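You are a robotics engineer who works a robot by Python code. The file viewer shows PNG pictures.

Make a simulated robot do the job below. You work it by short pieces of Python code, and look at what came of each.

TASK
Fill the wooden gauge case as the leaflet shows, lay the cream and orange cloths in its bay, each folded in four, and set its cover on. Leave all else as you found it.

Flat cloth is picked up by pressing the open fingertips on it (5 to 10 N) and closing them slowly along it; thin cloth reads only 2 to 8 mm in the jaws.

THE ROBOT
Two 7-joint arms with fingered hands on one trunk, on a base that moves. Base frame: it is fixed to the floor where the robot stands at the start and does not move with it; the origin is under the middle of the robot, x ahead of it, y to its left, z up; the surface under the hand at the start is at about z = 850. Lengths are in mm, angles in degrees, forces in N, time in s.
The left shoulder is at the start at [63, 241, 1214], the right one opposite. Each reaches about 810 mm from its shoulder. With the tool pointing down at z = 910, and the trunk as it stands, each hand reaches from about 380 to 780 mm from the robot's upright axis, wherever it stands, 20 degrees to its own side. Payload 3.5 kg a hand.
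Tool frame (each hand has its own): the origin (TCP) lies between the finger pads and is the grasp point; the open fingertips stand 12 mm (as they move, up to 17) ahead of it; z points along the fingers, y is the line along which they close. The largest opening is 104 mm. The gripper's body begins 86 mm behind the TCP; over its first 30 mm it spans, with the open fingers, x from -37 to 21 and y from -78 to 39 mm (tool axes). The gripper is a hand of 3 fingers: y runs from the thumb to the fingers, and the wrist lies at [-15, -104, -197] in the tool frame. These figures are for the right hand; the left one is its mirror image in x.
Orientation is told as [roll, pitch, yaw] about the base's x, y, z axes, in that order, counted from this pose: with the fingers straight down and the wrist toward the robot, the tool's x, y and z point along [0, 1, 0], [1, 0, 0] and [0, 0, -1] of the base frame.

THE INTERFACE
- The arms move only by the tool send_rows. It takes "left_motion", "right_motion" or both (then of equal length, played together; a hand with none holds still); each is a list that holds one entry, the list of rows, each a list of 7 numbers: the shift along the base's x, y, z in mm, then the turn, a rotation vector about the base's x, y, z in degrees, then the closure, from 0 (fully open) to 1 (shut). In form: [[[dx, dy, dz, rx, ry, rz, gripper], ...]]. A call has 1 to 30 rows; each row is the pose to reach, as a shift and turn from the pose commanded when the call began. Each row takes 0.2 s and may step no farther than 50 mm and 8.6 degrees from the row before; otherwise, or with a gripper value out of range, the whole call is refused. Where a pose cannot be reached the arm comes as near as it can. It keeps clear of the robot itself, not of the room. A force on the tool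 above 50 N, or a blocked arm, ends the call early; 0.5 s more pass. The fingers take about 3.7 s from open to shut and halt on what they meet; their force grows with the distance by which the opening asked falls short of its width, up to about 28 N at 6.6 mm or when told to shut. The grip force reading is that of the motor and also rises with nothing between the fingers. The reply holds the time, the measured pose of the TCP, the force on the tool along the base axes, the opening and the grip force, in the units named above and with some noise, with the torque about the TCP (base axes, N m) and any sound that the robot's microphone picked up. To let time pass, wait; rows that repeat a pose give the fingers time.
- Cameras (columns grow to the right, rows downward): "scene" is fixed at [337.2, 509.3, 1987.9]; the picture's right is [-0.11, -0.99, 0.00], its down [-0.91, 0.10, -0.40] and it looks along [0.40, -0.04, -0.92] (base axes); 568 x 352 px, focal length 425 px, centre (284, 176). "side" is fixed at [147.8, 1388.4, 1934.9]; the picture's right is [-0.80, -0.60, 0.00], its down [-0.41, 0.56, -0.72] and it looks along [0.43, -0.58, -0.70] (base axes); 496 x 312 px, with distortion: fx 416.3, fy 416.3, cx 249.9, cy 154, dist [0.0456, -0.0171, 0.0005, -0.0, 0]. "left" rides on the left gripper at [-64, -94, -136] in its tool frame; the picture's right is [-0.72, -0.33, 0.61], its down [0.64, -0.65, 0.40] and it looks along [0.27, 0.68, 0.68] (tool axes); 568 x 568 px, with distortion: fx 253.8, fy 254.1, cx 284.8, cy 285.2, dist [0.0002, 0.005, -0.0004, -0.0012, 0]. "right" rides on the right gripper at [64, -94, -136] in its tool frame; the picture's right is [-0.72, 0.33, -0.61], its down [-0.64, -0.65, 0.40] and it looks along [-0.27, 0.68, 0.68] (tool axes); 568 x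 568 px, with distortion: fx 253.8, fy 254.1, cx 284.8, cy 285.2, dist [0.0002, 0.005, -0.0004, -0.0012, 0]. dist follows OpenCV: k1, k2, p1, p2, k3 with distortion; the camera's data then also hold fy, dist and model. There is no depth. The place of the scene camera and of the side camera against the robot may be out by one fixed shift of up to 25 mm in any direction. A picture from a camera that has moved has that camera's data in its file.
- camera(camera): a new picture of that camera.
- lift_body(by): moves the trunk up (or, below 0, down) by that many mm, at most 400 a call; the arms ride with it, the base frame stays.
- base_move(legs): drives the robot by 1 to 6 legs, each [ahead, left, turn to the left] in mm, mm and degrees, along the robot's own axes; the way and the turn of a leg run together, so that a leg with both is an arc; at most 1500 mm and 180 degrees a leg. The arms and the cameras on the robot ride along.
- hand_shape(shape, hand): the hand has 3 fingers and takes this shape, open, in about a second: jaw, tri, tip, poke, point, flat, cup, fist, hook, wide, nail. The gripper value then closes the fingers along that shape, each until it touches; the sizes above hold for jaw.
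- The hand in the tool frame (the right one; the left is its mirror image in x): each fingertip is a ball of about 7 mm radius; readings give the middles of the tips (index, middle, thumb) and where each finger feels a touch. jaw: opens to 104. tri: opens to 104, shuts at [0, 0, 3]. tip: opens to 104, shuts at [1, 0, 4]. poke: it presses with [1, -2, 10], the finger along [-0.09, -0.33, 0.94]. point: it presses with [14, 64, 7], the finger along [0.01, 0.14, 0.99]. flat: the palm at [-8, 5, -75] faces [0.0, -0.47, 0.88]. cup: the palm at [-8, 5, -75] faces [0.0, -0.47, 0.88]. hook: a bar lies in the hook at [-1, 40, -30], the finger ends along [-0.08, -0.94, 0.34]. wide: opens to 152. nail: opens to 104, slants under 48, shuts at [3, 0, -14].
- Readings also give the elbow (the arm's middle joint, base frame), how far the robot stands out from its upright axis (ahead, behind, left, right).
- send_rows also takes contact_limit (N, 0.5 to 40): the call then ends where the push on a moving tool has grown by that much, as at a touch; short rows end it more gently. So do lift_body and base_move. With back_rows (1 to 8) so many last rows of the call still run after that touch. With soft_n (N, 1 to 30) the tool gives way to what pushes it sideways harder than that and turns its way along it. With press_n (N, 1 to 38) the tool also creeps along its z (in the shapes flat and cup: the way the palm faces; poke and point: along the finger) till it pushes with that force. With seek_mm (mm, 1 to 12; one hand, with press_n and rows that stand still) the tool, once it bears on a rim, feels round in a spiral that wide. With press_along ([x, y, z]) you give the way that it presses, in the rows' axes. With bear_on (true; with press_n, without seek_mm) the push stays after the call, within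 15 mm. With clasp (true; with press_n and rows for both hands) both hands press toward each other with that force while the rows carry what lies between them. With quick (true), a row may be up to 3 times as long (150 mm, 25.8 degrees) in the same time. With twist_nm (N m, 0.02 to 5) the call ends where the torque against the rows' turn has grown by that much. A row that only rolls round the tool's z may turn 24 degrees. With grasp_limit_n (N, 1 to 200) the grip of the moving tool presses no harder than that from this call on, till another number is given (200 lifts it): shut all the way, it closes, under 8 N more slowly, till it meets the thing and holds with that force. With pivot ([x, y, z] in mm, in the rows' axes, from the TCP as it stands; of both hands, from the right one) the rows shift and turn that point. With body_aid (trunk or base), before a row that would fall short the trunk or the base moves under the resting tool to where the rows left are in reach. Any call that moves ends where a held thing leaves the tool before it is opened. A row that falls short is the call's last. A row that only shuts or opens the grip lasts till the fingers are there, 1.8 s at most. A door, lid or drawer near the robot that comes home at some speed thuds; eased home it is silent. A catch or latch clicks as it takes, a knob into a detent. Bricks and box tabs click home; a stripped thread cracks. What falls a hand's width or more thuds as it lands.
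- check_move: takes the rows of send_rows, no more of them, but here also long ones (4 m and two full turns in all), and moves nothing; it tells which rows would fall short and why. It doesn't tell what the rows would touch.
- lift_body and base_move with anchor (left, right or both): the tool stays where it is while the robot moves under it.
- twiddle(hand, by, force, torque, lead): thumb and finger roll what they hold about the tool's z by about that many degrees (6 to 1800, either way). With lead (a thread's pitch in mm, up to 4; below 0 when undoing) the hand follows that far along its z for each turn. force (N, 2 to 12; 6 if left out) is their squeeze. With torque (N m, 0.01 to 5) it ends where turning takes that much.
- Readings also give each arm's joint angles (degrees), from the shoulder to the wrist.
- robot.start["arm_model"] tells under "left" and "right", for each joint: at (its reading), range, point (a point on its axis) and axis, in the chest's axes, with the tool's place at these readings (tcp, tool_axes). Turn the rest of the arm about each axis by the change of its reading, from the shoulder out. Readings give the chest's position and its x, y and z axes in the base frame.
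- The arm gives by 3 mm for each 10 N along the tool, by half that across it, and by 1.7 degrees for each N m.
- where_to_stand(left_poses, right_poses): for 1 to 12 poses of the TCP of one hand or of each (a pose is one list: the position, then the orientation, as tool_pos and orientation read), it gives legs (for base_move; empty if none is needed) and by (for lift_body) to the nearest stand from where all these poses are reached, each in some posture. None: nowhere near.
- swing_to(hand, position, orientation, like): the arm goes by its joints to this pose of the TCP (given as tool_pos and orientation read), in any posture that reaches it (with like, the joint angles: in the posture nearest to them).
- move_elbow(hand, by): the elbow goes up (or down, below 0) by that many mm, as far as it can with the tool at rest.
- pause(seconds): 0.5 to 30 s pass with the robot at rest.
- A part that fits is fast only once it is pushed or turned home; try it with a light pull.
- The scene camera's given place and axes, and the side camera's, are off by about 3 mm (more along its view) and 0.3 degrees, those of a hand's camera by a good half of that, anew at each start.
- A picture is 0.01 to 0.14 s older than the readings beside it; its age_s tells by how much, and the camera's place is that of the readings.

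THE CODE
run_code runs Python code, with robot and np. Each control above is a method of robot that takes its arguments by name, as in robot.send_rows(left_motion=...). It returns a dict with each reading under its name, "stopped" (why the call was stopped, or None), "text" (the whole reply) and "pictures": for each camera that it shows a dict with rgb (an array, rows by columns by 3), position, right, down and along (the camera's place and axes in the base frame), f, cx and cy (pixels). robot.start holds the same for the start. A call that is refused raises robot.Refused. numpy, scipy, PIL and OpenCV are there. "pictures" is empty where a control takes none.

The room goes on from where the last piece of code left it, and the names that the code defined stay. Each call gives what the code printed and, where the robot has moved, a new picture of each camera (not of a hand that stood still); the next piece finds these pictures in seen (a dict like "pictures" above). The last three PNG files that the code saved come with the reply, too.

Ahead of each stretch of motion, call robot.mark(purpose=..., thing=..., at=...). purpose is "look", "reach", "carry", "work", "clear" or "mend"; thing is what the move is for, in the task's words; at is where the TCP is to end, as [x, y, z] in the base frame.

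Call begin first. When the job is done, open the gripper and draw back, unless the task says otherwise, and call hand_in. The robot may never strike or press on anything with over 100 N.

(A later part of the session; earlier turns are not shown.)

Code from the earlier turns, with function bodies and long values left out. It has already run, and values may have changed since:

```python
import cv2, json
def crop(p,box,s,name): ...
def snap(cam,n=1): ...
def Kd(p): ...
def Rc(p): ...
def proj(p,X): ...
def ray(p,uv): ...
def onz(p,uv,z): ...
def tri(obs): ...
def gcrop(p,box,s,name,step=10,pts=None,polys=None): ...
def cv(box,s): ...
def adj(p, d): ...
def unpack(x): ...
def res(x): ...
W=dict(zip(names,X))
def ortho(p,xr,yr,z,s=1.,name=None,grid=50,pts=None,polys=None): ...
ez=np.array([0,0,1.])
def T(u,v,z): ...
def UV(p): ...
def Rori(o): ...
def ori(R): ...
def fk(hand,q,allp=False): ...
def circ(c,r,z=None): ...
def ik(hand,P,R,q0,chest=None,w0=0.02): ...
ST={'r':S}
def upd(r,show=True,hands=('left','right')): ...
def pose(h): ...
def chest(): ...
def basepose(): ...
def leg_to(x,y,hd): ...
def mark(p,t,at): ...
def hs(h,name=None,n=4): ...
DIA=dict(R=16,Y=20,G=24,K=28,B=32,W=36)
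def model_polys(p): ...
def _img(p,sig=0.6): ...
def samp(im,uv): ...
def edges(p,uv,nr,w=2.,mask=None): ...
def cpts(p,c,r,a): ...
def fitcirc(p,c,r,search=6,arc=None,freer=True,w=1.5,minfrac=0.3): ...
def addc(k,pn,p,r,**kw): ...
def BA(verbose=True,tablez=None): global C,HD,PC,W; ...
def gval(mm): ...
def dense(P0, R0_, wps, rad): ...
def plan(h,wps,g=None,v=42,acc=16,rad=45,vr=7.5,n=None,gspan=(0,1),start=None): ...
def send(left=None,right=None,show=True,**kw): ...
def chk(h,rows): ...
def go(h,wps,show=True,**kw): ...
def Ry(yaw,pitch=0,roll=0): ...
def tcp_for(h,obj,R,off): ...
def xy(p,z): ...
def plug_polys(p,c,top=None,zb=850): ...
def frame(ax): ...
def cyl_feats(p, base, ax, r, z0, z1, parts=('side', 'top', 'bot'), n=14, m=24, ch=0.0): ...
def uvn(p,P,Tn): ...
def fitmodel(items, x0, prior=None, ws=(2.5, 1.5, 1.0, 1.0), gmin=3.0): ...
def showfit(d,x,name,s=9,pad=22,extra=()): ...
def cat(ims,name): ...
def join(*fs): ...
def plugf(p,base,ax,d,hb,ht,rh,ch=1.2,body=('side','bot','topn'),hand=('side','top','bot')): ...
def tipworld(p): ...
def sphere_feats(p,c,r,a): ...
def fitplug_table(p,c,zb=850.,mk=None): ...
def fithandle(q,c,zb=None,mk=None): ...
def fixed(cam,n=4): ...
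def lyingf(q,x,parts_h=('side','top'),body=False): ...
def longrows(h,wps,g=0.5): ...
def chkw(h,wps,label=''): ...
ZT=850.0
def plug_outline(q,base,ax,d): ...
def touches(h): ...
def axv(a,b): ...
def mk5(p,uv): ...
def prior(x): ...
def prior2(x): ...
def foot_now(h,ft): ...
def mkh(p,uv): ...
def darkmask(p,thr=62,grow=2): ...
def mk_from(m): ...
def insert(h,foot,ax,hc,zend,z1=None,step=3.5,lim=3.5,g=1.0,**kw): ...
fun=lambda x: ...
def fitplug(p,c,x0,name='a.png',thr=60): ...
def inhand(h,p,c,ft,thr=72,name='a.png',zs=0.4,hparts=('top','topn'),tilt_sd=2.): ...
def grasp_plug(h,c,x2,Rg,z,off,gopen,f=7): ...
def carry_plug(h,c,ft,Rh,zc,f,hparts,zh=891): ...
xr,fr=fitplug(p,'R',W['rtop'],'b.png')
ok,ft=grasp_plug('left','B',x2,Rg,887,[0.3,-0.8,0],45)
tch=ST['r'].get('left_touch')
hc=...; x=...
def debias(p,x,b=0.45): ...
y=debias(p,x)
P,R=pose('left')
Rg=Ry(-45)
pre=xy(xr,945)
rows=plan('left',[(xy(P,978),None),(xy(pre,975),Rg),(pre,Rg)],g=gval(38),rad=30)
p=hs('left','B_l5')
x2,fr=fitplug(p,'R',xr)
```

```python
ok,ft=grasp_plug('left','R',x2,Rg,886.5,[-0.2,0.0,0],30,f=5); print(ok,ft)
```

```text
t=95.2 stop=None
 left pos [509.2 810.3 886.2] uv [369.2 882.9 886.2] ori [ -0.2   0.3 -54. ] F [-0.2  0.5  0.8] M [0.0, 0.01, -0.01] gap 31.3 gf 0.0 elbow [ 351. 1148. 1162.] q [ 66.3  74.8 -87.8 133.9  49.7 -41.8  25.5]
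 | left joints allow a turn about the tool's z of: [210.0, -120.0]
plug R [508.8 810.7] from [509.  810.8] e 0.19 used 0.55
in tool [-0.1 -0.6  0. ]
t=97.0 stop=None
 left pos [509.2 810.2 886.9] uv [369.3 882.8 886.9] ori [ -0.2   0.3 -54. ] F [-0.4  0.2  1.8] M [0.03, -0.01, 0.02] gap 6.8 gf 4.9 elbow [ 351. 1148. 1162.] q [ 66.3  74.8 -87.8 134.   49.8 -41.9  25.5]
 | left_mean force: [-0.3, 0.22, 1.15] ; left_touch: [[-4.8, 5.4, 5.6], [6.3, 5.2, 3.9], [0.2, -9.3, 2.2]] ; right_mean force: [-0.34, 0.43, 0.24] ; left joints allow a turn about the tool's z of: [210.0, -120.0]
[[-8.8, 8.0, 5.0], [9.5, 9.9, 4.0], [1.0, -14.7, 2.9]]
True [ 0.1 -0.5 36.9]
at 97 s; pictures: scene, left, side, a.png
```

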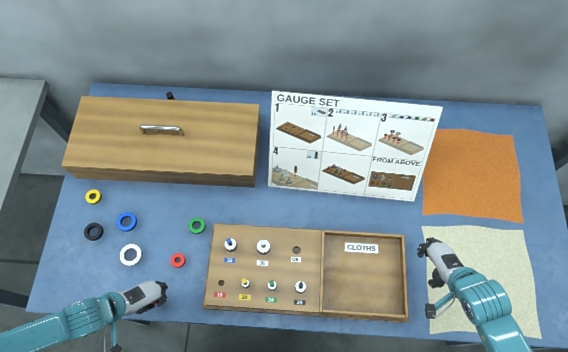

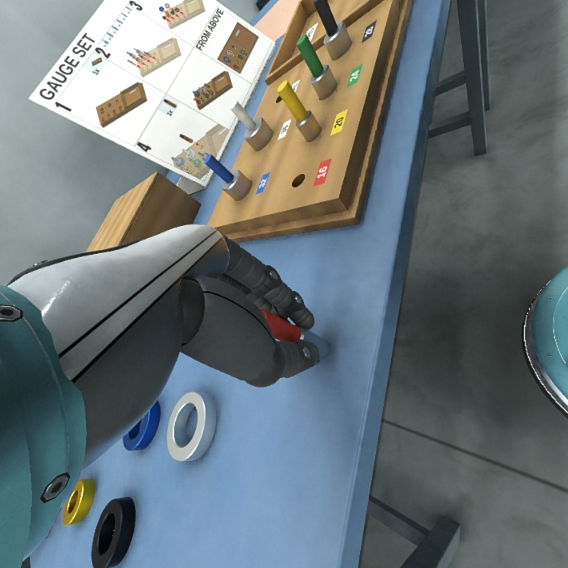

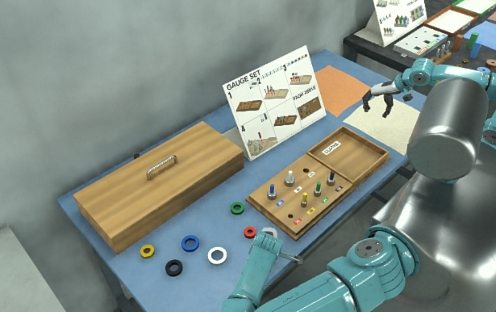

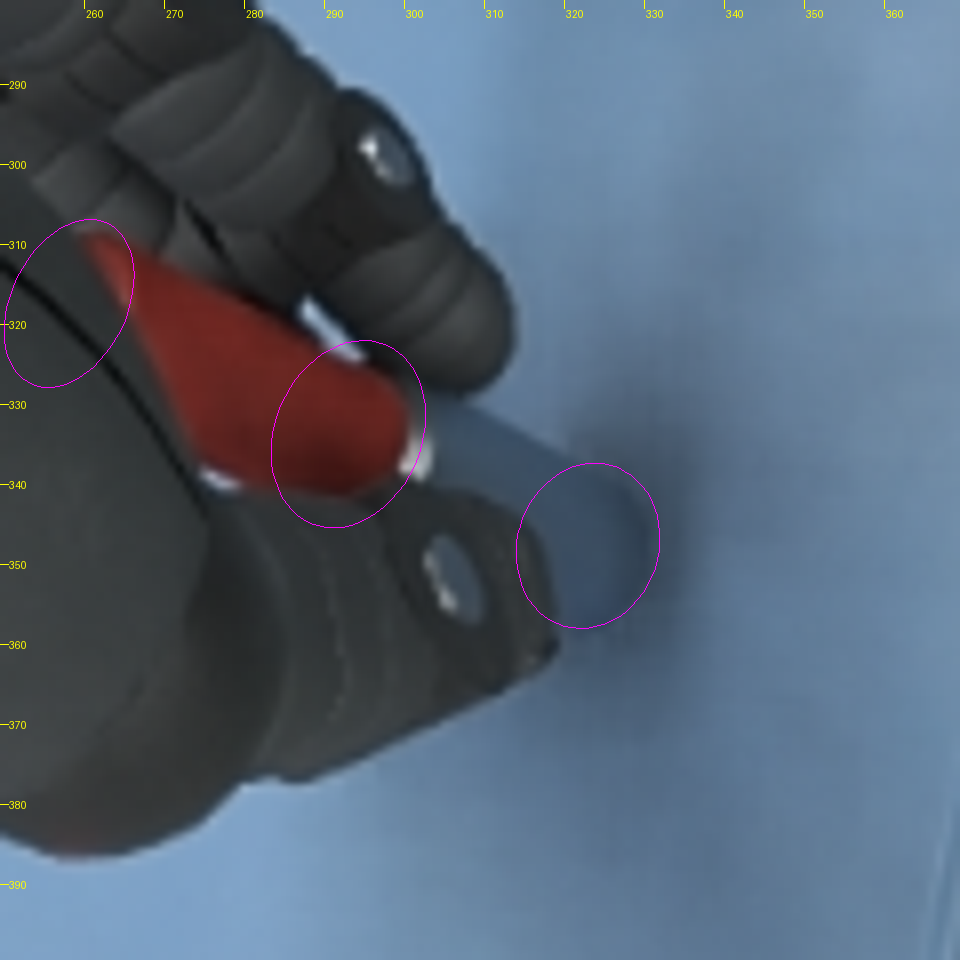

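```python
Rh=Ry(-15)
mark('carry','red plug gauge',tcp_for('left',xy(W['hR'],861),Rh,ft))
P,R=pose('left')
tgt=tcp_for('left',xy(W['hR'],891),Rh,ft)
go('left',[(xy(P,950),R),(xy(tgt,950),Rh),(tgt,Rh)],rad=25,acc=11)
p=hs('left',None,6); x,hc=inhand('left',p,'R',ft,hparts=('side','bot'),zs=0.02)
```

```text
t=99.3 stop=None
 left pos [541.  645.  927.1] uv [427.8 725.1 927.1] ori [  0.2  -0.4 -24.5] F [0.1 0.8 0. ] M [-0.05, 0.07, -0.04] gap 6.5 gf 4.7 elbow [ 481.  980. 1109.] q [ 73.3  32.5 -85.3 126.8  32.8 -86.6  76.6]
 | left_touch: [[-5.0, 4.2, 5.9], [5.1, 5.9, 4.2], [-0.4, -9.3, 3.5]] ; left joints allow a turn about the tool's z of: [230.0, -100.0]
foot [540.11, 647.49, 890.19, 0.03, -2.27] sd [0.09, 0.09, 0.02, 0.2, 0.1] pred [540.9 645.3 890.2] hole [539.7 645.1 879.1] model [539.9 645.4 879.1] e 0.14 0.11
at 99 s; pictures: scene, left, side, a.png
```

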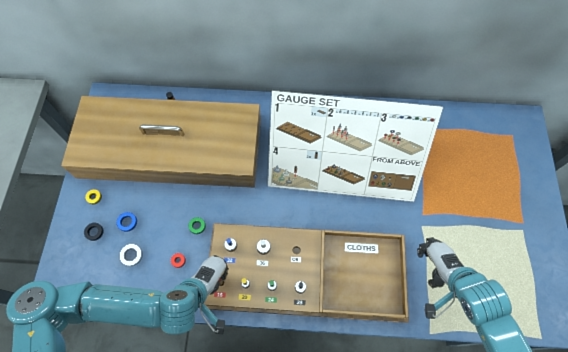

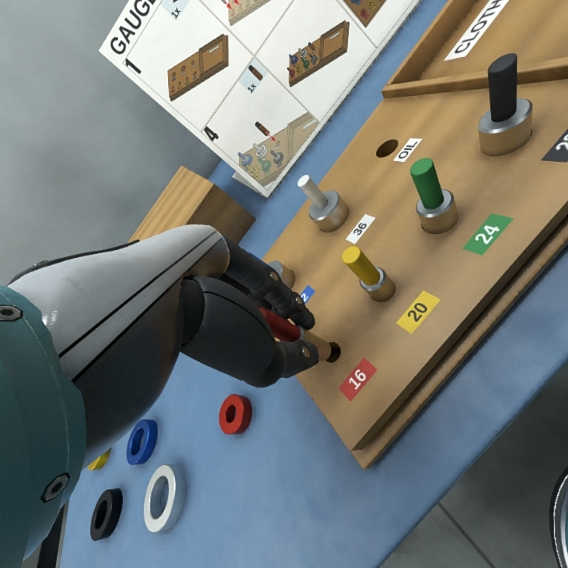

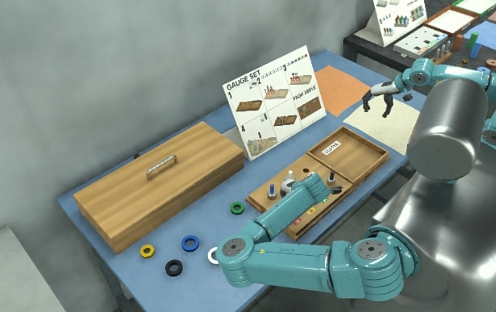

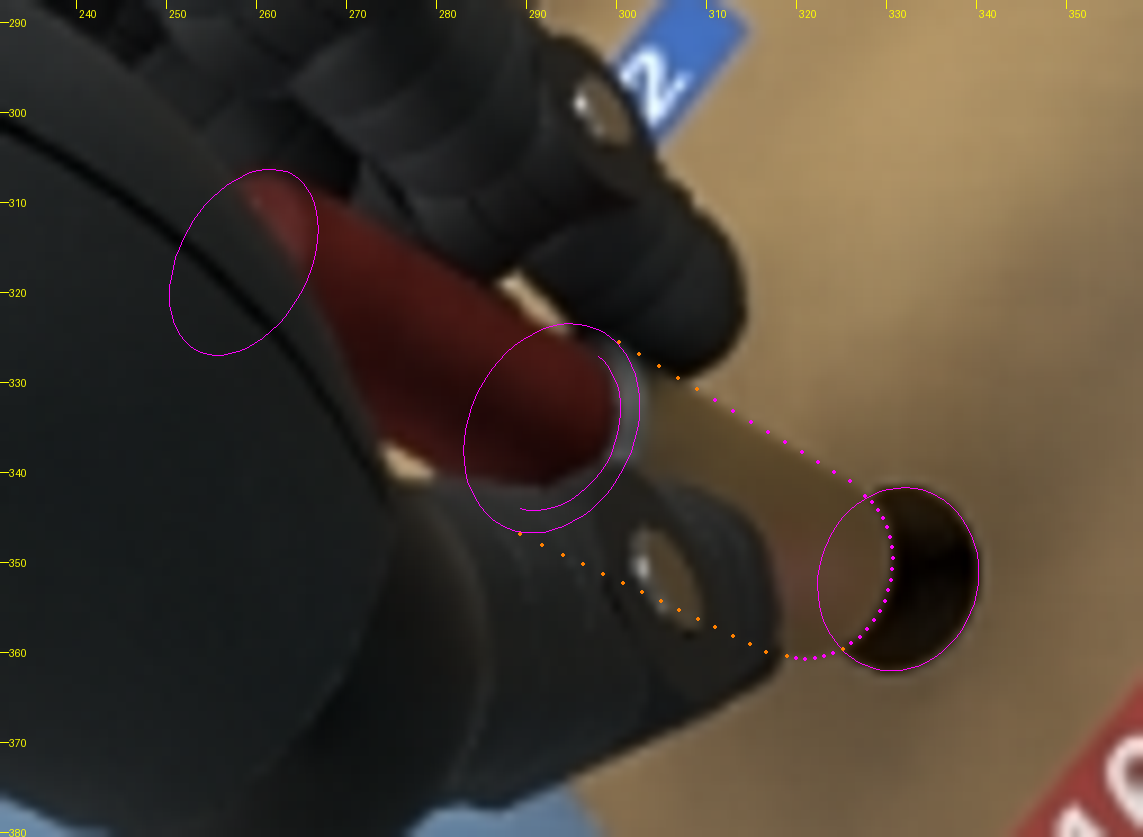

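```python
y=debias(p,x,0.35)
f=insert('left',y[:3],axv(y[3],y[4]),hc,860.5,lim=3.2,step=3)
p=hs('left')
gcrop(p,(250,280,370,400),8,'a.png',10,polys=plug_outline(p,xy(W['hR'],861),ez,16)[1:]+[proj(p,circ(W['hR'],8.1))])
```

```text
t=102.2 stop=stopped in row 10 (left hand): the force on the tool changed by as much as was asked; the commanded pose now lies on the row's line, as far along as the tool got
 left pos [540.3 644.4 899. ] uv [427.2 724.4 899. ] ori [ -1.8  -1.6 -24.5] F [0.6 0.3 1.4] M [0.02, 0.13, -0.02] gap 5.1 gf 5.4 elbow [ 470.  988. 1091.] q [ 68.9  34.  -87.  125.6  26.7 -81.6  77.5]
 | left_touch: [[-4.9, 4.2, 3.8], [5.6, 4.6, 4.0], [-0.3, -9.5, 4.0]] ; left joints allow a turn about the tool's z of: [230.0, -100.0] ; stopped in row 10 (left hand): the force on the tool changed by as much as was asked; the commanded pose now lies on the row's line, as far along as the tool got
foot now [539.2 645.3 862. ]
at 102 s; pictures: scene, left, side, a.png
```

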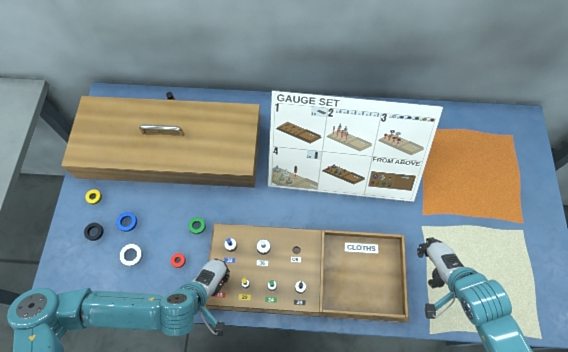

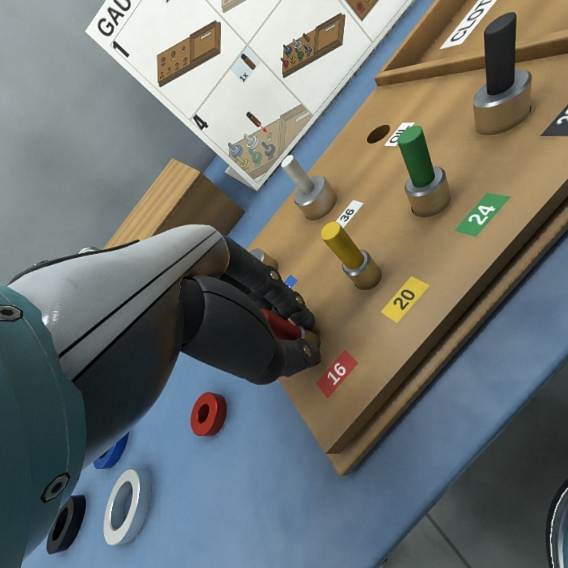

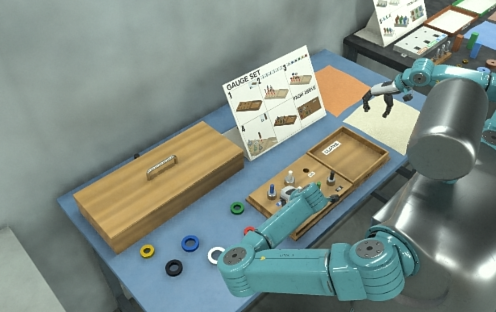

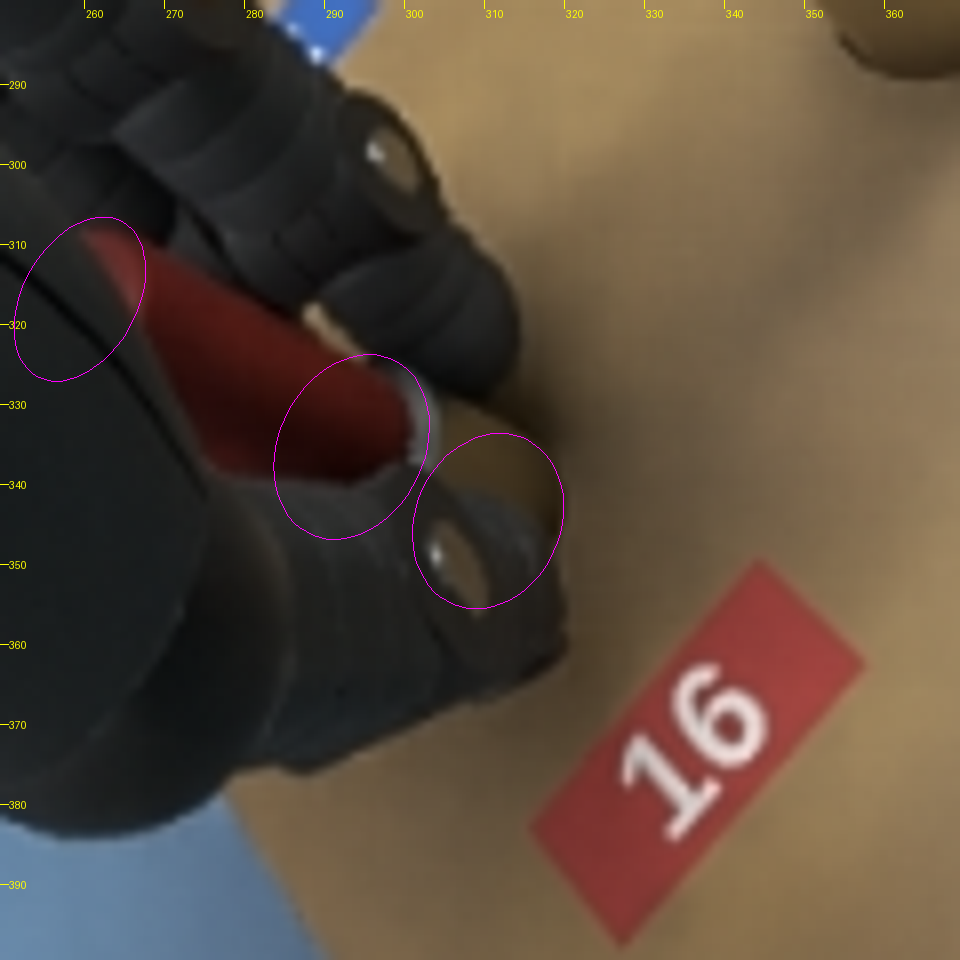

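```python
P,R=pose('left')
mark('clear','red plug gauge',xy(P,975))
send(left=[[0,0,0,0,0,0,gval(32)]],show=False)
YG=dict(R=-10,G=-5,W=0,B=0,K=10,Y=40); YP=dict(R=-10,G=-15,W=-10,B=-5,K=-15,Y=-10)
for c in 'RGWBKY':
    chkw('left',[(xy(P,975),R),(xy(W['r'+c],975),Ry(YG[c])),(xy(W['r'+c],861),Ry(YG[c])),(xy(W['r'+c],965),Ry(YG[c])),(xy(W['h'+c],965),Ry(YP[c])),(xy(W['h'+c],890),Ry(YP[c]))],c)
```

```text
R -> every row is in reach | left fingertips at the last pose, as now bent (base frame): [[559.0, 630.0, 886.0], [564.0, 646.0, 886.0], [516.0, 654.0, 887.0]]
G -> every row is in reach | left fingertips at the last pose, as now bent (base frame): [[535.0, 499.0, 886.0], [542.0, 513.0, 886.0], [495.0, 526.0, 887.0]]
W -> every row is in reach | left fingertips at the last pose, as now bent (base frame): [[639.0, 514.0, 886.0], [644.0, 529.0, 886.0], [596.0, 537.0, 887.0]]
B -> every row is in reach | left fingertips at the last pose, as now bent (base frame): [[654.0, 601.0, 886.0], [658.0, 617.0, 886.0], [610.0, 621.0, 887.0]]
K -> every row is in reach | left fingertips at the last pose, as now bent (base frame): [[523.0, 427.0, 886.0], [530.0, 441.0, 886.0], [483.0, 454.0, 887.0]]
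Y -> every row is in reach | left fingertips at the last pose, as now bent (base frame): [[548.0, 567.0, 886.0], [554.0, 582.0, 886.0], [506.0, 591.0, 887.0]]
at 104 s; pictures: scene, left, side
```

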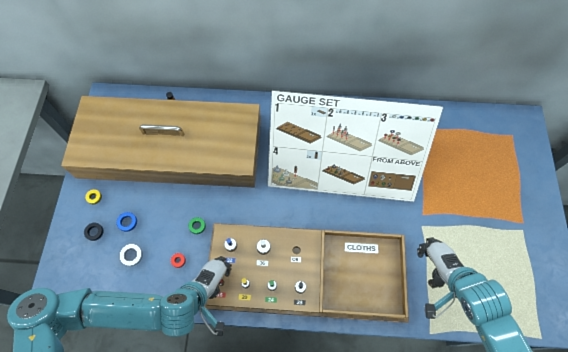

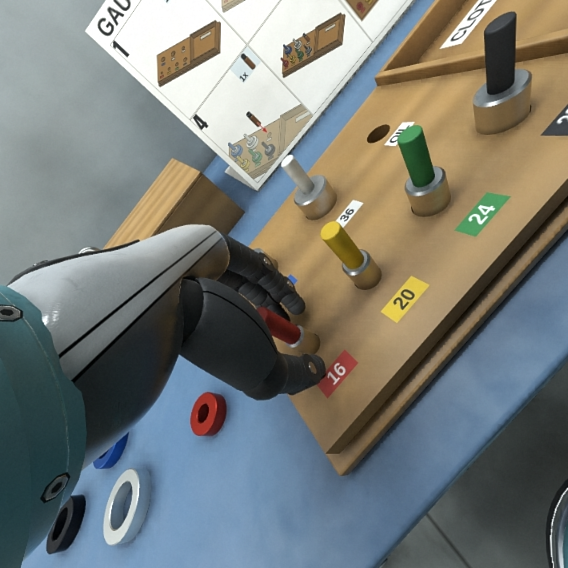

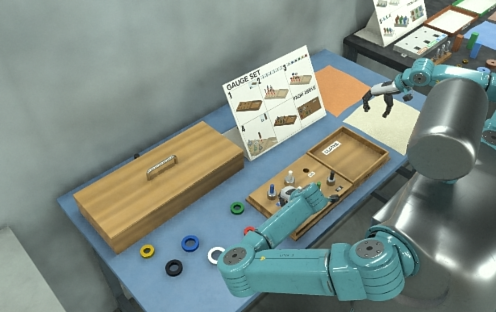

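```python
RD=dict(t=12.3,wall=12.0)
def ringf(p,base,ax,c,ro=None,ri=None,t=None,inner=True):
    ro=ro or DIA[c]/2+RD['wall']; ri=ri or DIA[c]/2+0.35; t=t or RD['t']
    f=[cyl_feats(p,base,ax,ro,0,t,('bot','top'),ch=0.8,m=36)]
    if inner:
        e1,e2,ax=frame(ax); a=np.linspace(0,2*np.pi,48,endpoint=False)
        f.append((base+(t-.2)*ax+ri*(np.outer(np.cos(a),e1)+np.outer(np.sin(a),e2)),np.outer(-np.sin(a),e1)+np.outer(np.cos(a),e2)))
    return join(*f)
def handmask(p,c,thr=66):
    m=darkmask(p,thr)
    return mk_from(m) if c!='K' else None
def fitring(p,c,x0,name='a.png',free=False,mk='auto'):
    fun=(lambda x: ringf(p,np.array([x[0],x[1],ZT]),ez,c,*x[2:])) if free else (lambda x: ringf(p,np.array([x[0],x[1],ZT]),ez,c))
    x,sd,data,e=fitmodel([(p,fun,handmask(p,c) if mk=='auto' else mk)],np.r_[x0[:2],[DIA[c]/2+12,DIA[c]/2+.35,12.3] if free else []])
    print('ring',c,np.round(x,2).tolist(),'from',np.array(x0[:2]),'e %.2f used %.2f'%(e,data[0][4].mean()))
    if name: showfit(data[0],x,name,s=7)
    return x[:2],data[0][4].mean()
def to_ring(c,zc=975,zp=900):
    P,R=pose('left'); Rg=Ry(YG[c]); pre=xy(W['r'+c],zp)
    mark('reach',CN[c]+' ring gauge',xy(pre,862))
    go('left',[(xy(P,zc),None),(xy(pre,zc-10),Rg),(pre,Rg)],g=gval(DIA[c]+24+16),rad=35)
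    p=hs('left'); return Rg,p
CN=dict(R='red',Y='yellow',G='green',K='black',B='blue',W='white')
Rg,p=to_ring('R'); x2,fr=fitring(p,'R',W['rR'],free=True)
```

```text
t=105.9 stop=None
 left pos [616.3 761.  900.3] uv [483.  851.9 900.3] ori [  0.1  -0.2 -19.5] F [0.7 0.7 0.3] M [-0.07, 0.12, -0.06] gap 54.7 gf 0.1 elbow [ 431. 1073. 1123.] q [ 69.   52.6 -81.3 120.5  35.7 -68.1  64.4]
 | left joints allow a turn about the tool's z of: [210.0, -120.0]
ring R [615.44, 761.3, 19.17, 8.41, 12.36] from [615.9 761.1] e 0.15 used 0.93
at 106 s; pictures: scene, left, side, a.png
```

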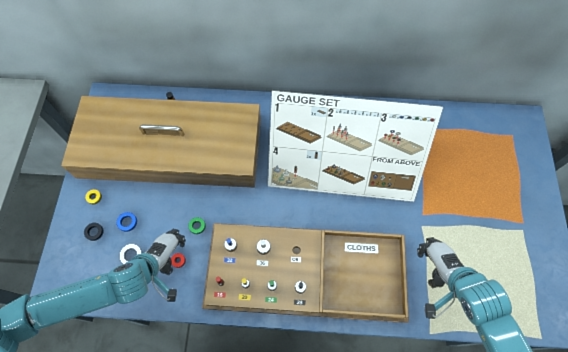

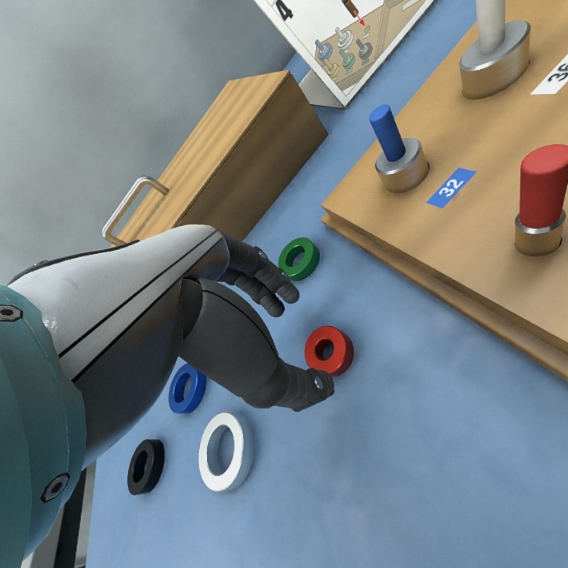

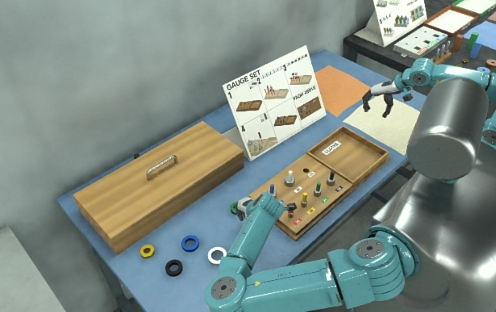

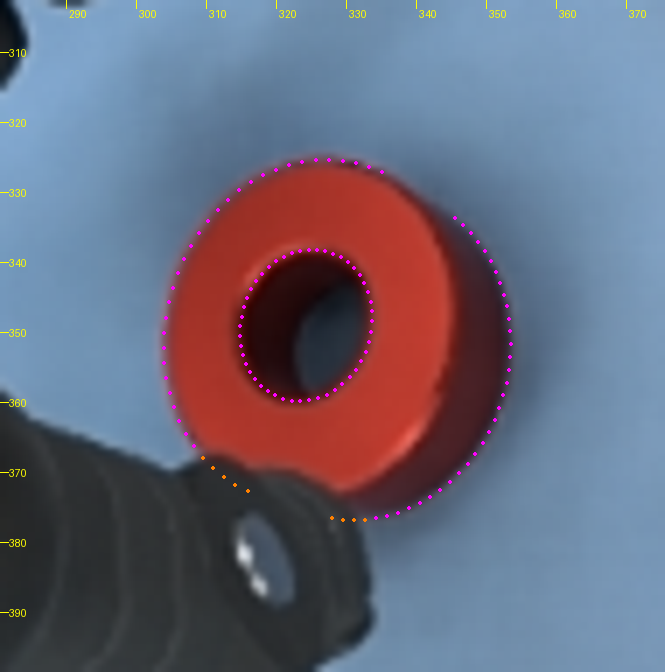

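```python
RD['wall']=11.15
def grasp_ring(c,x2,Rg,z=862.3,f=7,name='a.png',mk='auto'):
    h='left'; gp=tcp_for(h,xy(x2,z),Rg,[0,-0.8,0])
    go(h,[(gp,Rg)],g=gval(DIA[c]+22+11),acc=7)
    p=hs(h); x3,fr=fitring(p,c,x2,None,mk=mk); P,R=pose(h); o=R.T@(xy(x3,P[2])-P); print('in tool',o)
    ok=ST['r']['stopped'] is None and np.abs(o[:2]-[0,-0.8]).max()<2.2 and fr>0.4
    if ok:
        send(**{h:[[0,0,0,0,0,0,1.0]]*2},grasp_limit_n=f); print(ST['r'][h+'_fingertips'])
        p=hs(h); x3,fr=fitring(p,c,x3,name,mk=mk)
    P,R=pose(h); return ok,R.T@(xy(x3,ZT)-P)
ok,ft=grasp_ring('R',x2,Rg); print(ok,ft)
```

```text
t=107.5 stop=None
 left pos [616.  761.1 862.3] uv [482.7 851.9 862.3] ori [ -0.1   0.2 -19.5] F [0.5 0.5 1.2] M [-0.01, 0.05, -0.02] gap 48.6 gf 0.1 elbow [ 427. 1069. 1106.] q [ 64.6  51.2 -82.5 116.7  31.  -64.3  65.2]
 | left_touch: [-, [13.3, 31.2, 12.2], -] ; left joints allow a turn about the tool's z of: [210.0, -120.0]
ring R [615.59, 761.3] from [615.4 761.3] e 0.16 used 0.71
in tool [ 0.1 -0.5  0. ]
t=109.4 stop=None
 left pos [616.  761.2 862.3] uv [482.7 852.  862.3] ori [ -0.1   0.3 -19.5] F [0.1 0.3 1.3] M [-0.02, -0.02, -0.01] gap 31.6 gf 6.0 elbow [ 427. 1069. 1106.] q [ 64.7  51.2 -82.5 116.7  31.1 -64.3  65.1]
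 | left_mean force: [0.34, 0.34, 1.13] ; left_touch: [[-7.1, 17.3, 5.1], [7.1, 16.7, 4.9], [0.0, -19.4, 3.2]] ; right_mean force: [0.04, -0.29, 0.26] ; left joints allow a turn about the tool's z of: [210.0, -120.0]
[[-8.9, 21.4, 3.3], [9.4, 21.3, 3.9], [-0.4, -25.1, 2.4]]
ring R [615.08, 761.35] from [615.6 761.3] e 0.18 used 0.69
True [-0.1 -0.9 12.3]
at 109 s; pictures: scene, left, side, a.png
```

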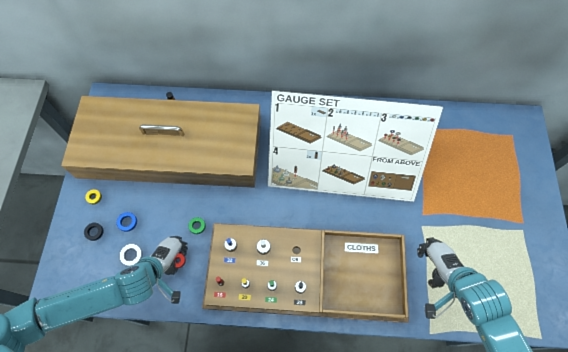

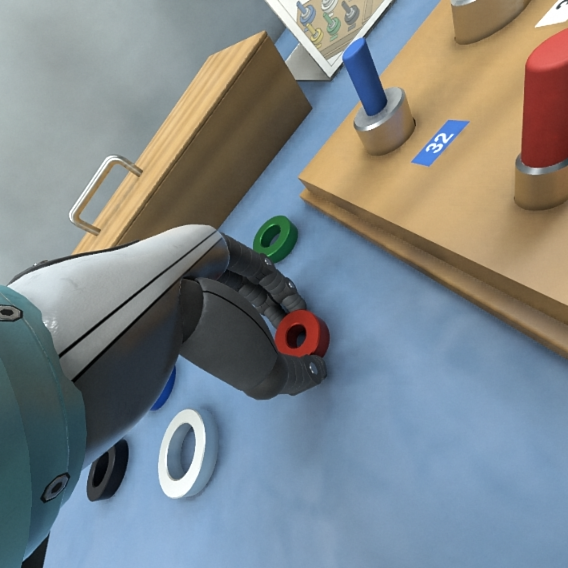

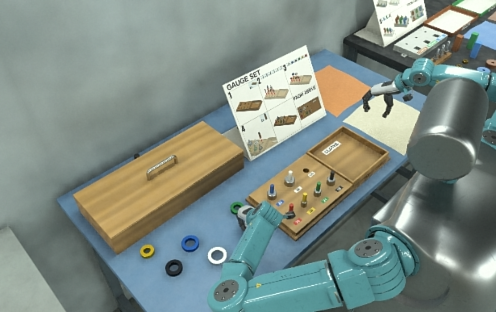

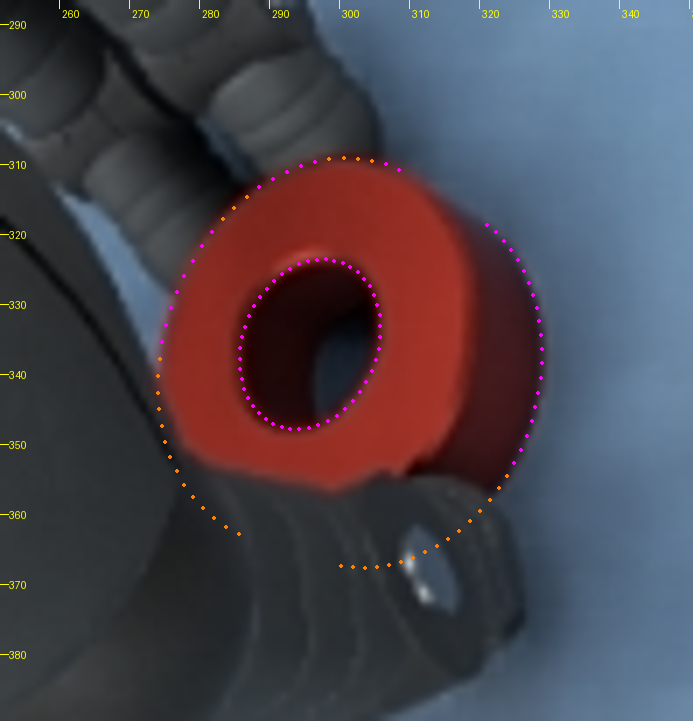

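```python
ZF=861.6
def ring_measure(c,ft,name='a.png',mk='auto'):
    p=hs('left',None,6); P,R=pose('left'); f0=P+R@ft
    m=darkmask(p,66); mkr=(mk_from(m) if c!='K' else None) if mk=='auto' else mk
    fun=lambda x: ringf(p,np.r_[x[:2],f0[2]],axv(x[2],x[3]),c)
    x,sd,data,e=fitmodel([(p,fun,mkr)],np.r_[f0[:2],0,0],lambda x:x[2:]/1.0)
    rm=np.zeros(m.shape,np.uint8); hull=cv2.convexHull(np.round(proj(p,np.vstack([circ(np.r_[x[:2],f0[2]+dz],DIA[c]/2+11.2) for dz in(0,12.3)]))).astype(np.int32)); cv2.fillConvexPoly(rm,hull,1)
    rm=cv2.dilate(rm,np.ones((5,5),np.uint8))>0; mk2=mk_from(m|rm)
    f1=lambda y: join(cyl_feats(p,np.array([y[0],y[1],879.]),ez,DIA[c]/2+.1,0,ZF+39.7-879,('side','bot')),cyl_feats(p,np.array([y[0],y[1],ZF]),ez,6.35,39.7,74.1,('side','bot')))
    y,sd2,data2,e2=fitmodel([(p,f1,mk2)],W['h'+c][:2],lambda y:(y-W['h'+c][:2])/1.0,ws=(1.5,1,1))
    print('ring',np.round(x,2).tolist(),np.round(sd,2).tolist(),'pred',f0,'plug',np.round(y,2).tolist(),np.round(sd2,2).tolist(),'model',W['h'+c][:2],'e %.2f %.2f n %d'%(e,e2,data2[0][4].sum()))
    if name:
        uv=proj(p,f1(y)[0]); showfit(data[0],x,name,s=8,pad=12,extra=[[q,q+0.25] for q in uv[data2[0][4]]]+[proj(p,circ(xy(y,879),DIA[c]/2))])
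    return np.r_[x[:2],f0[2]],axv(x[2],x[3]),xy(y,ZF+39.7)
def carry_ring(c,ft,zh=942,zc=975):
    P,R=pose('left'); Rh=Ry(YP[c]); tgt=tcp_for('left',xy(W['h'+c],zh),Rh,ft)
    mark('carry',CN[c]+' ring gauge',xy(tgt,891.5))
    go('left',[(xy(P,zc),R),(xy(tgt,zc),Rh),(tgt,Rh)],rad=30,acc=13)
carry_ring('R',ft)
rb_,rax,pc=ring_measure('R',ft)
```

```text
t=111.6 stop=None
 left pos [540.7 645.5 954.3] uv [427.4 725.5 954.3] ori [  0.   -0.2 -19.4] F [0.3 0.3 0.4] M [0.04, 0.14, -0.03] gap 30.3 gf 6.8 elbow [ 489.  969. 1120.] q [ 76.   30.6 -82.7 128.2  36.6 -93.5  81.1]
 | left_touch: [[-6.4, 16.8, 4.0], [6.1, 16.8, 3.9], [-0.6, -19.0, 3.6]] ; left joints allow a turn about the tool's z of: [240.0, -90.0]
ring [539.38, 645.48, 0.37, 2.07] [0.09, 0.1, 0.47, 0.56] pred [539.9 645.6 942. ] plug [540.2, 645.2] [0.06, 0.07] model [539.9 645.4] e 0.16 0.19 n 74
at 112 s; pictures: scene, left, side, a.png
```

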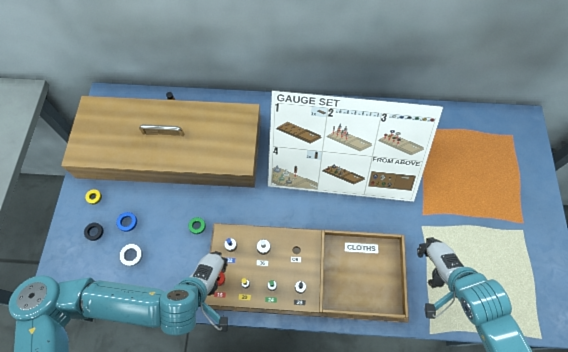

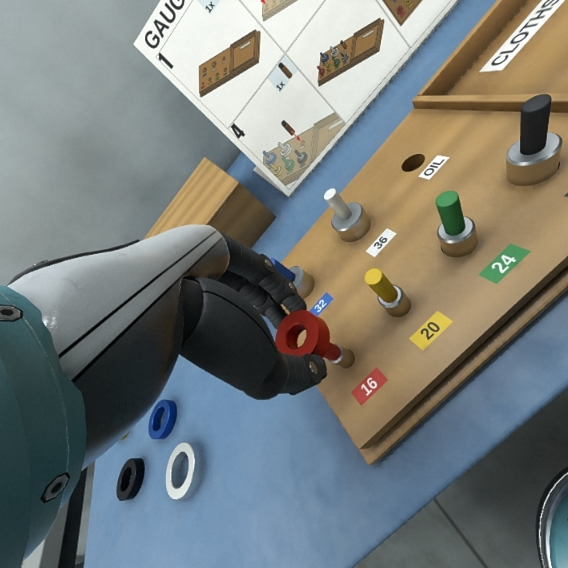

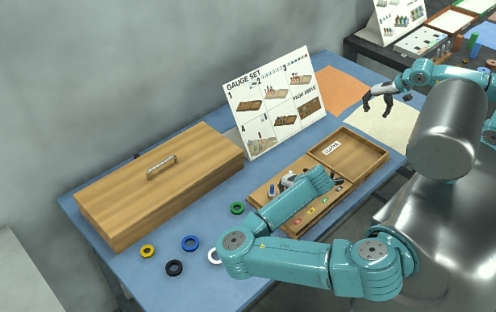

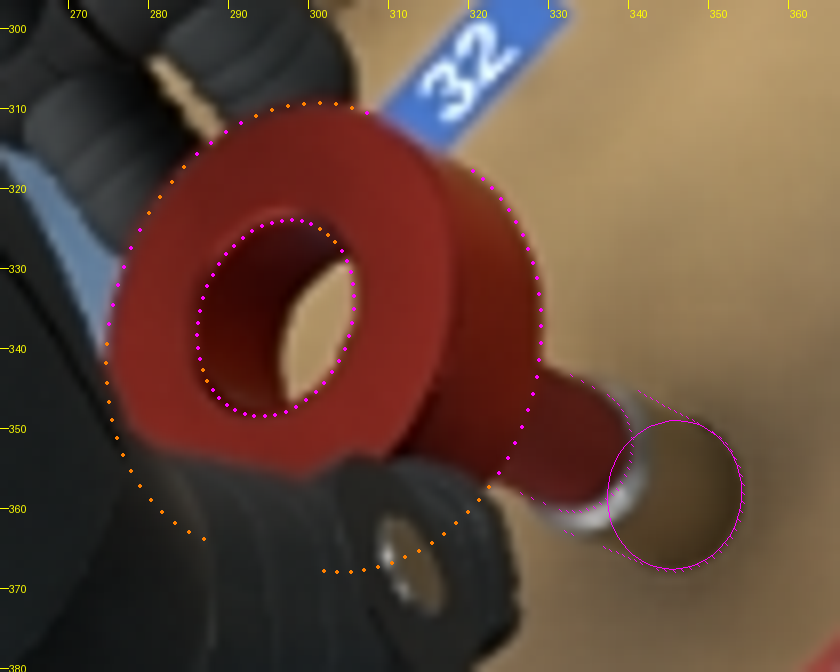

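```python
def ring_down(rb_,rax,pc,lim=3.5,k=0.5,zend=878.6):
    ax=rax.copy(); ax[:2]*=k; ax/=np.linalg.norm(ax)
    return insert('left',rb_,ax,pc,zend,z1=905,step=3.5,lim=lim)
f=ring_down(rb_,rax,pc)
p=hs('left'); gcrop(p,(250,290,370,400),8,'a.png',10,polys=plug_outline(p,xy(pc,ZF),ez,16)[1:])
```

```text
t=115.3 stop=None
 left pos [541.9 644.8 892.1] uv [428.7 725.  892.1] ori [  1.    0.  -19.5] F [-0.3  0.3  2.4] M [0.01, 0.01, 0.0] gap 30.9 gf 6.8 elbow [ 478.  969. 1092.] q [ 70.6  30.2 -89.2 123.2  27.4 -87.6  82. ]
 | left_touch: [[-9.1, 16.3, 4.5], [6.5, 17.1, 4.5], [-0.1, -19.7, 2.8]] ; left joints allow a turn about the tool's z of: [240.0, -90.0]
foot now [540.6 645.  879.8]
at 115 s; pictures: scene, left, side, a.png
```

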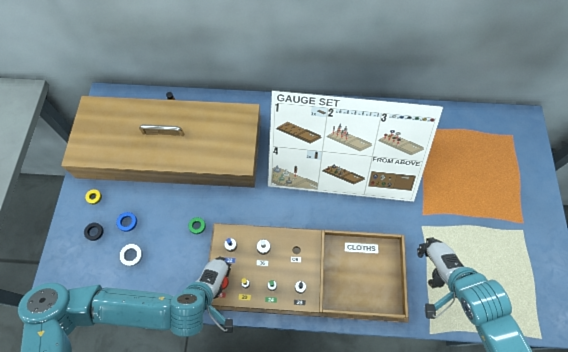

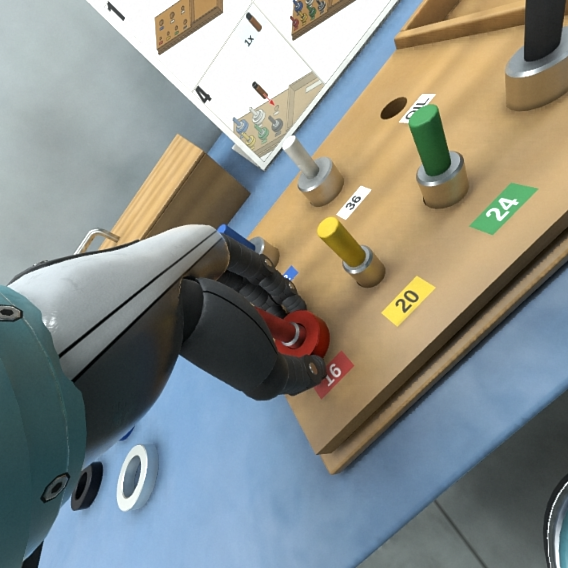

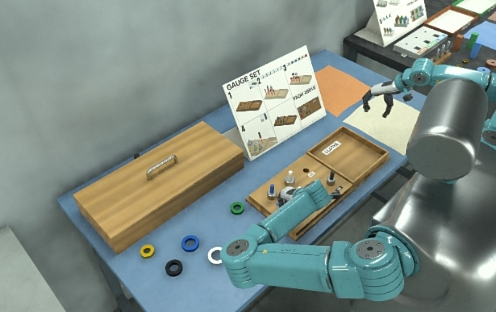

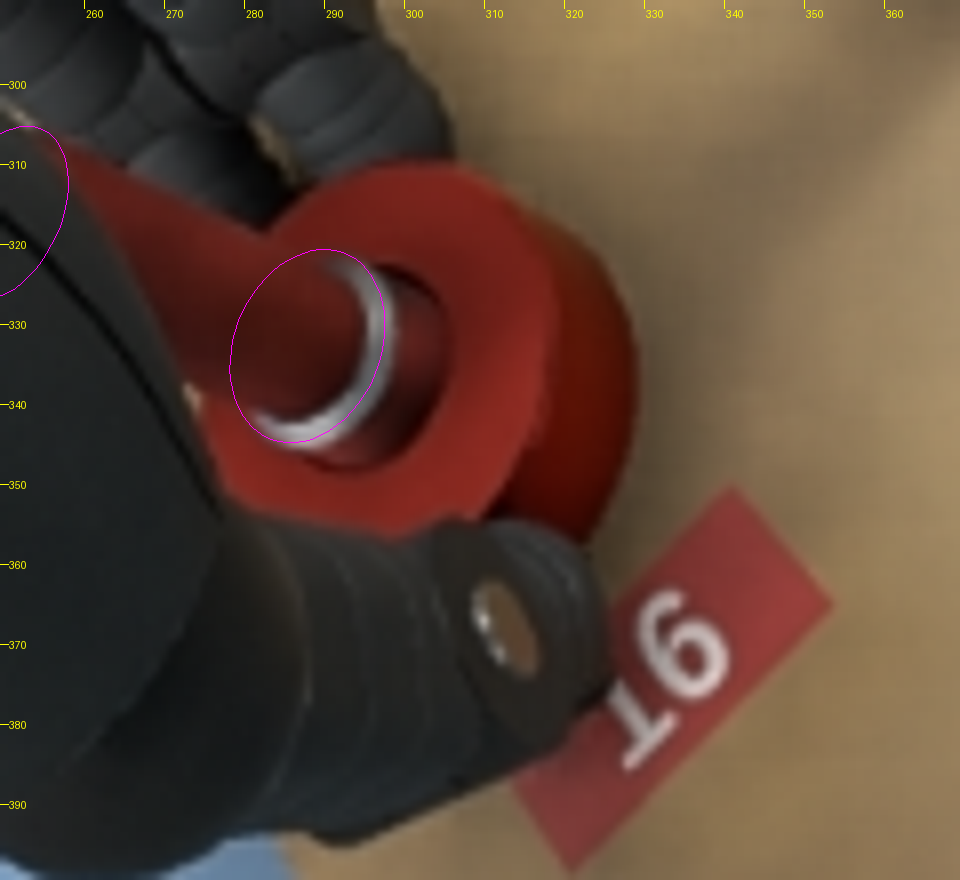

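```python
def release_ring(c):
    P,R=pose('left'); mark('clear',CN[c]+' ring gauge',xy(P,975))
    send(left=[[0,0,0,0,0,0,gval(DIA[c]+22+10)]],show=False)
def to_ring(c,zc=975,zp=900):
    P,R=pose('left'); Rg=Ry(YG[c]); pre=xy(W['r'+c],zp)
    mark('reach',CN[c]+' ring gauge',xy(pre,862))
    go('left',[(xy(P,zc),None),(xy(pre,zc-10),Rg),(pre,Rg)],g=gval(DIA[c]+22+15),rad=30)
    p=hs('left'); return Rg,p
release_ring('R')
Rg,p=to_ring('G'); x2,fr=fitring(p,'G',W['rG'])
```

```text
t=119.2 stop=None
 left pos [708.1 708.7 898.3] uv [582.1 815.3 898.3] ori [  0.   -0.1 -14.6] F [0.3 0.4 0.6] M [0.01, 0.08, -0.02] gap 60.2 gf 0.1 elbow [ 477.  995. 1115.] q [ 73.5  35.6 -79.8  94.9  39.5 -66.6  59.8]
 | left joints allow a turn about the tool's z of: [100.0, -110.0]
ring G [708.03, 708.54] from [707.9 708.6] e 0.17 used 0.90
at 119 s; pictures: scene, left, side, a.png
```

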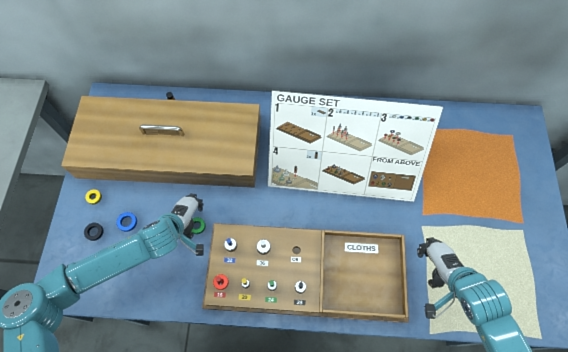

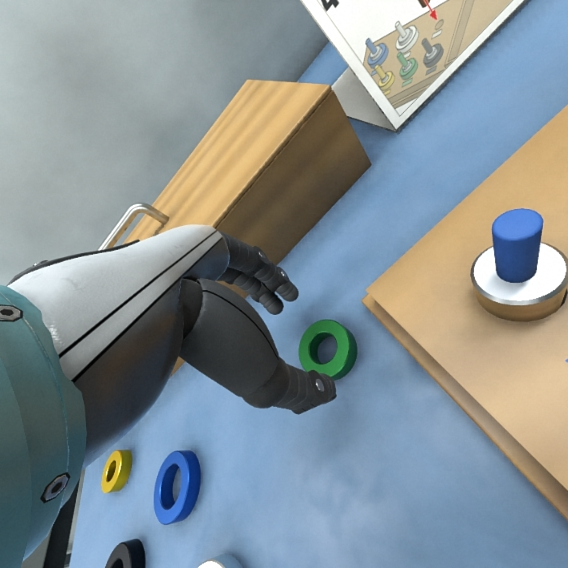

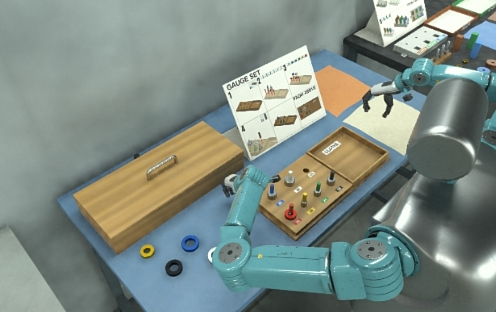

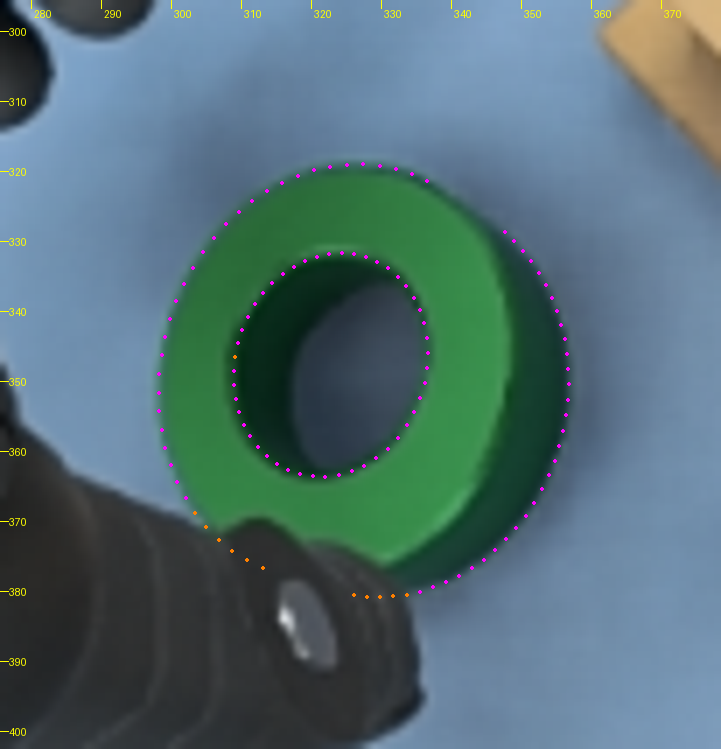

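```python
ok,ft=grasp_ring('G',x2,Rg,z=862.6,name='b.png'); print(ok,ft)
if ok and ST['r']['left_finger_gap']>34:
    carry_ring('G',ft)
    rb_,rax,pc=ring_measure('G',ft)
```

```text
t=120.6 stop=None
 left pos [708.6 708.  863.1] uv [582.7 814.7 863.1] ori [  0.   -0.1 -14.1] F [-0.2  0.4  0.4] M [-0.02, 0.0, 0.0] gap 57.5 gf 0.2 elbow [ 473.  989. 1098.] q [ 69.8  34.1 -80.7  91.4  35.6 -63.3  61. ]
 | left joints allow a turn about the tool's z of: [100.0, -100.0]
ring G [707.57, 709.07] from [708.  708.5] e 0.16 used 0.71
in tool [ 0.8 -1.3 -0. ]
t=122.2 stop=None
 left pos [708.7 708.1 863.4] uv [582.8 814.8 863.4] ori [  0.   -0.2 -14.1] F [-0.4  0.3  0.4] M [0.0, -0.04, 0.03] gap 38.1 gf 6.9 elbow [ 473.  989. 1098.] q [ 69.8  34.2 -80.6  91.5  35.6 -63.3  61. ]
 | left_mean force: [-0.16, 0.29, 0.33] ; left_touch: [[-8.2, 20.5, 4.1], [5.5, 20.6, 4.0], [-0.6, -24.0, 3.3]] ; right_mean force: [-0.23, 0.37, 0.01] ; left joints allow a turn about the tool's z of: [100.0, -100.0]
[[-8.7, 25.3, 3.8], [7.7, 25.6, 4.3], [-0.2, -29.5, 2.3]]
ring G [707.83, 708.56] from [707.6 709.1] e 0.19 used 0.69
True [ 0.2 -1.  13.4]
t=125.2 stop=None
 left pos [518.3 515.  955.1] uv [426.7 593.1 955.1] ori [  0.2   0.5 -24.3] F [ 0.2  0.4 -0.8] M [-0.01, 0.06, -0.03] gap 38.4 gf 6.8 elbow [ 498.  840. 1121.] q [ 78.2   6.  -85.1 108.6  36.7 -94.2  81.2]
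 | left_touch: [[-8.1, 19.5, 4.7], [5.8, 19.9, 4.2], [-0.9, -23.8, 2.6]] ; left joints allow a turn about the tool's z of: [170.0, -90.0]
ring [517.02, 516.01, 1.63, -1.1] [0.08, 0.11, 0.35, 0.63] pred [517.4 515.7 941.7] plug [517.67, 515.01] [0.06, 0.06] model [517.8 515.4] e 0.19 0.15 n 64
at 125 s; pictures: scene, left, side, b.png, a.png
```

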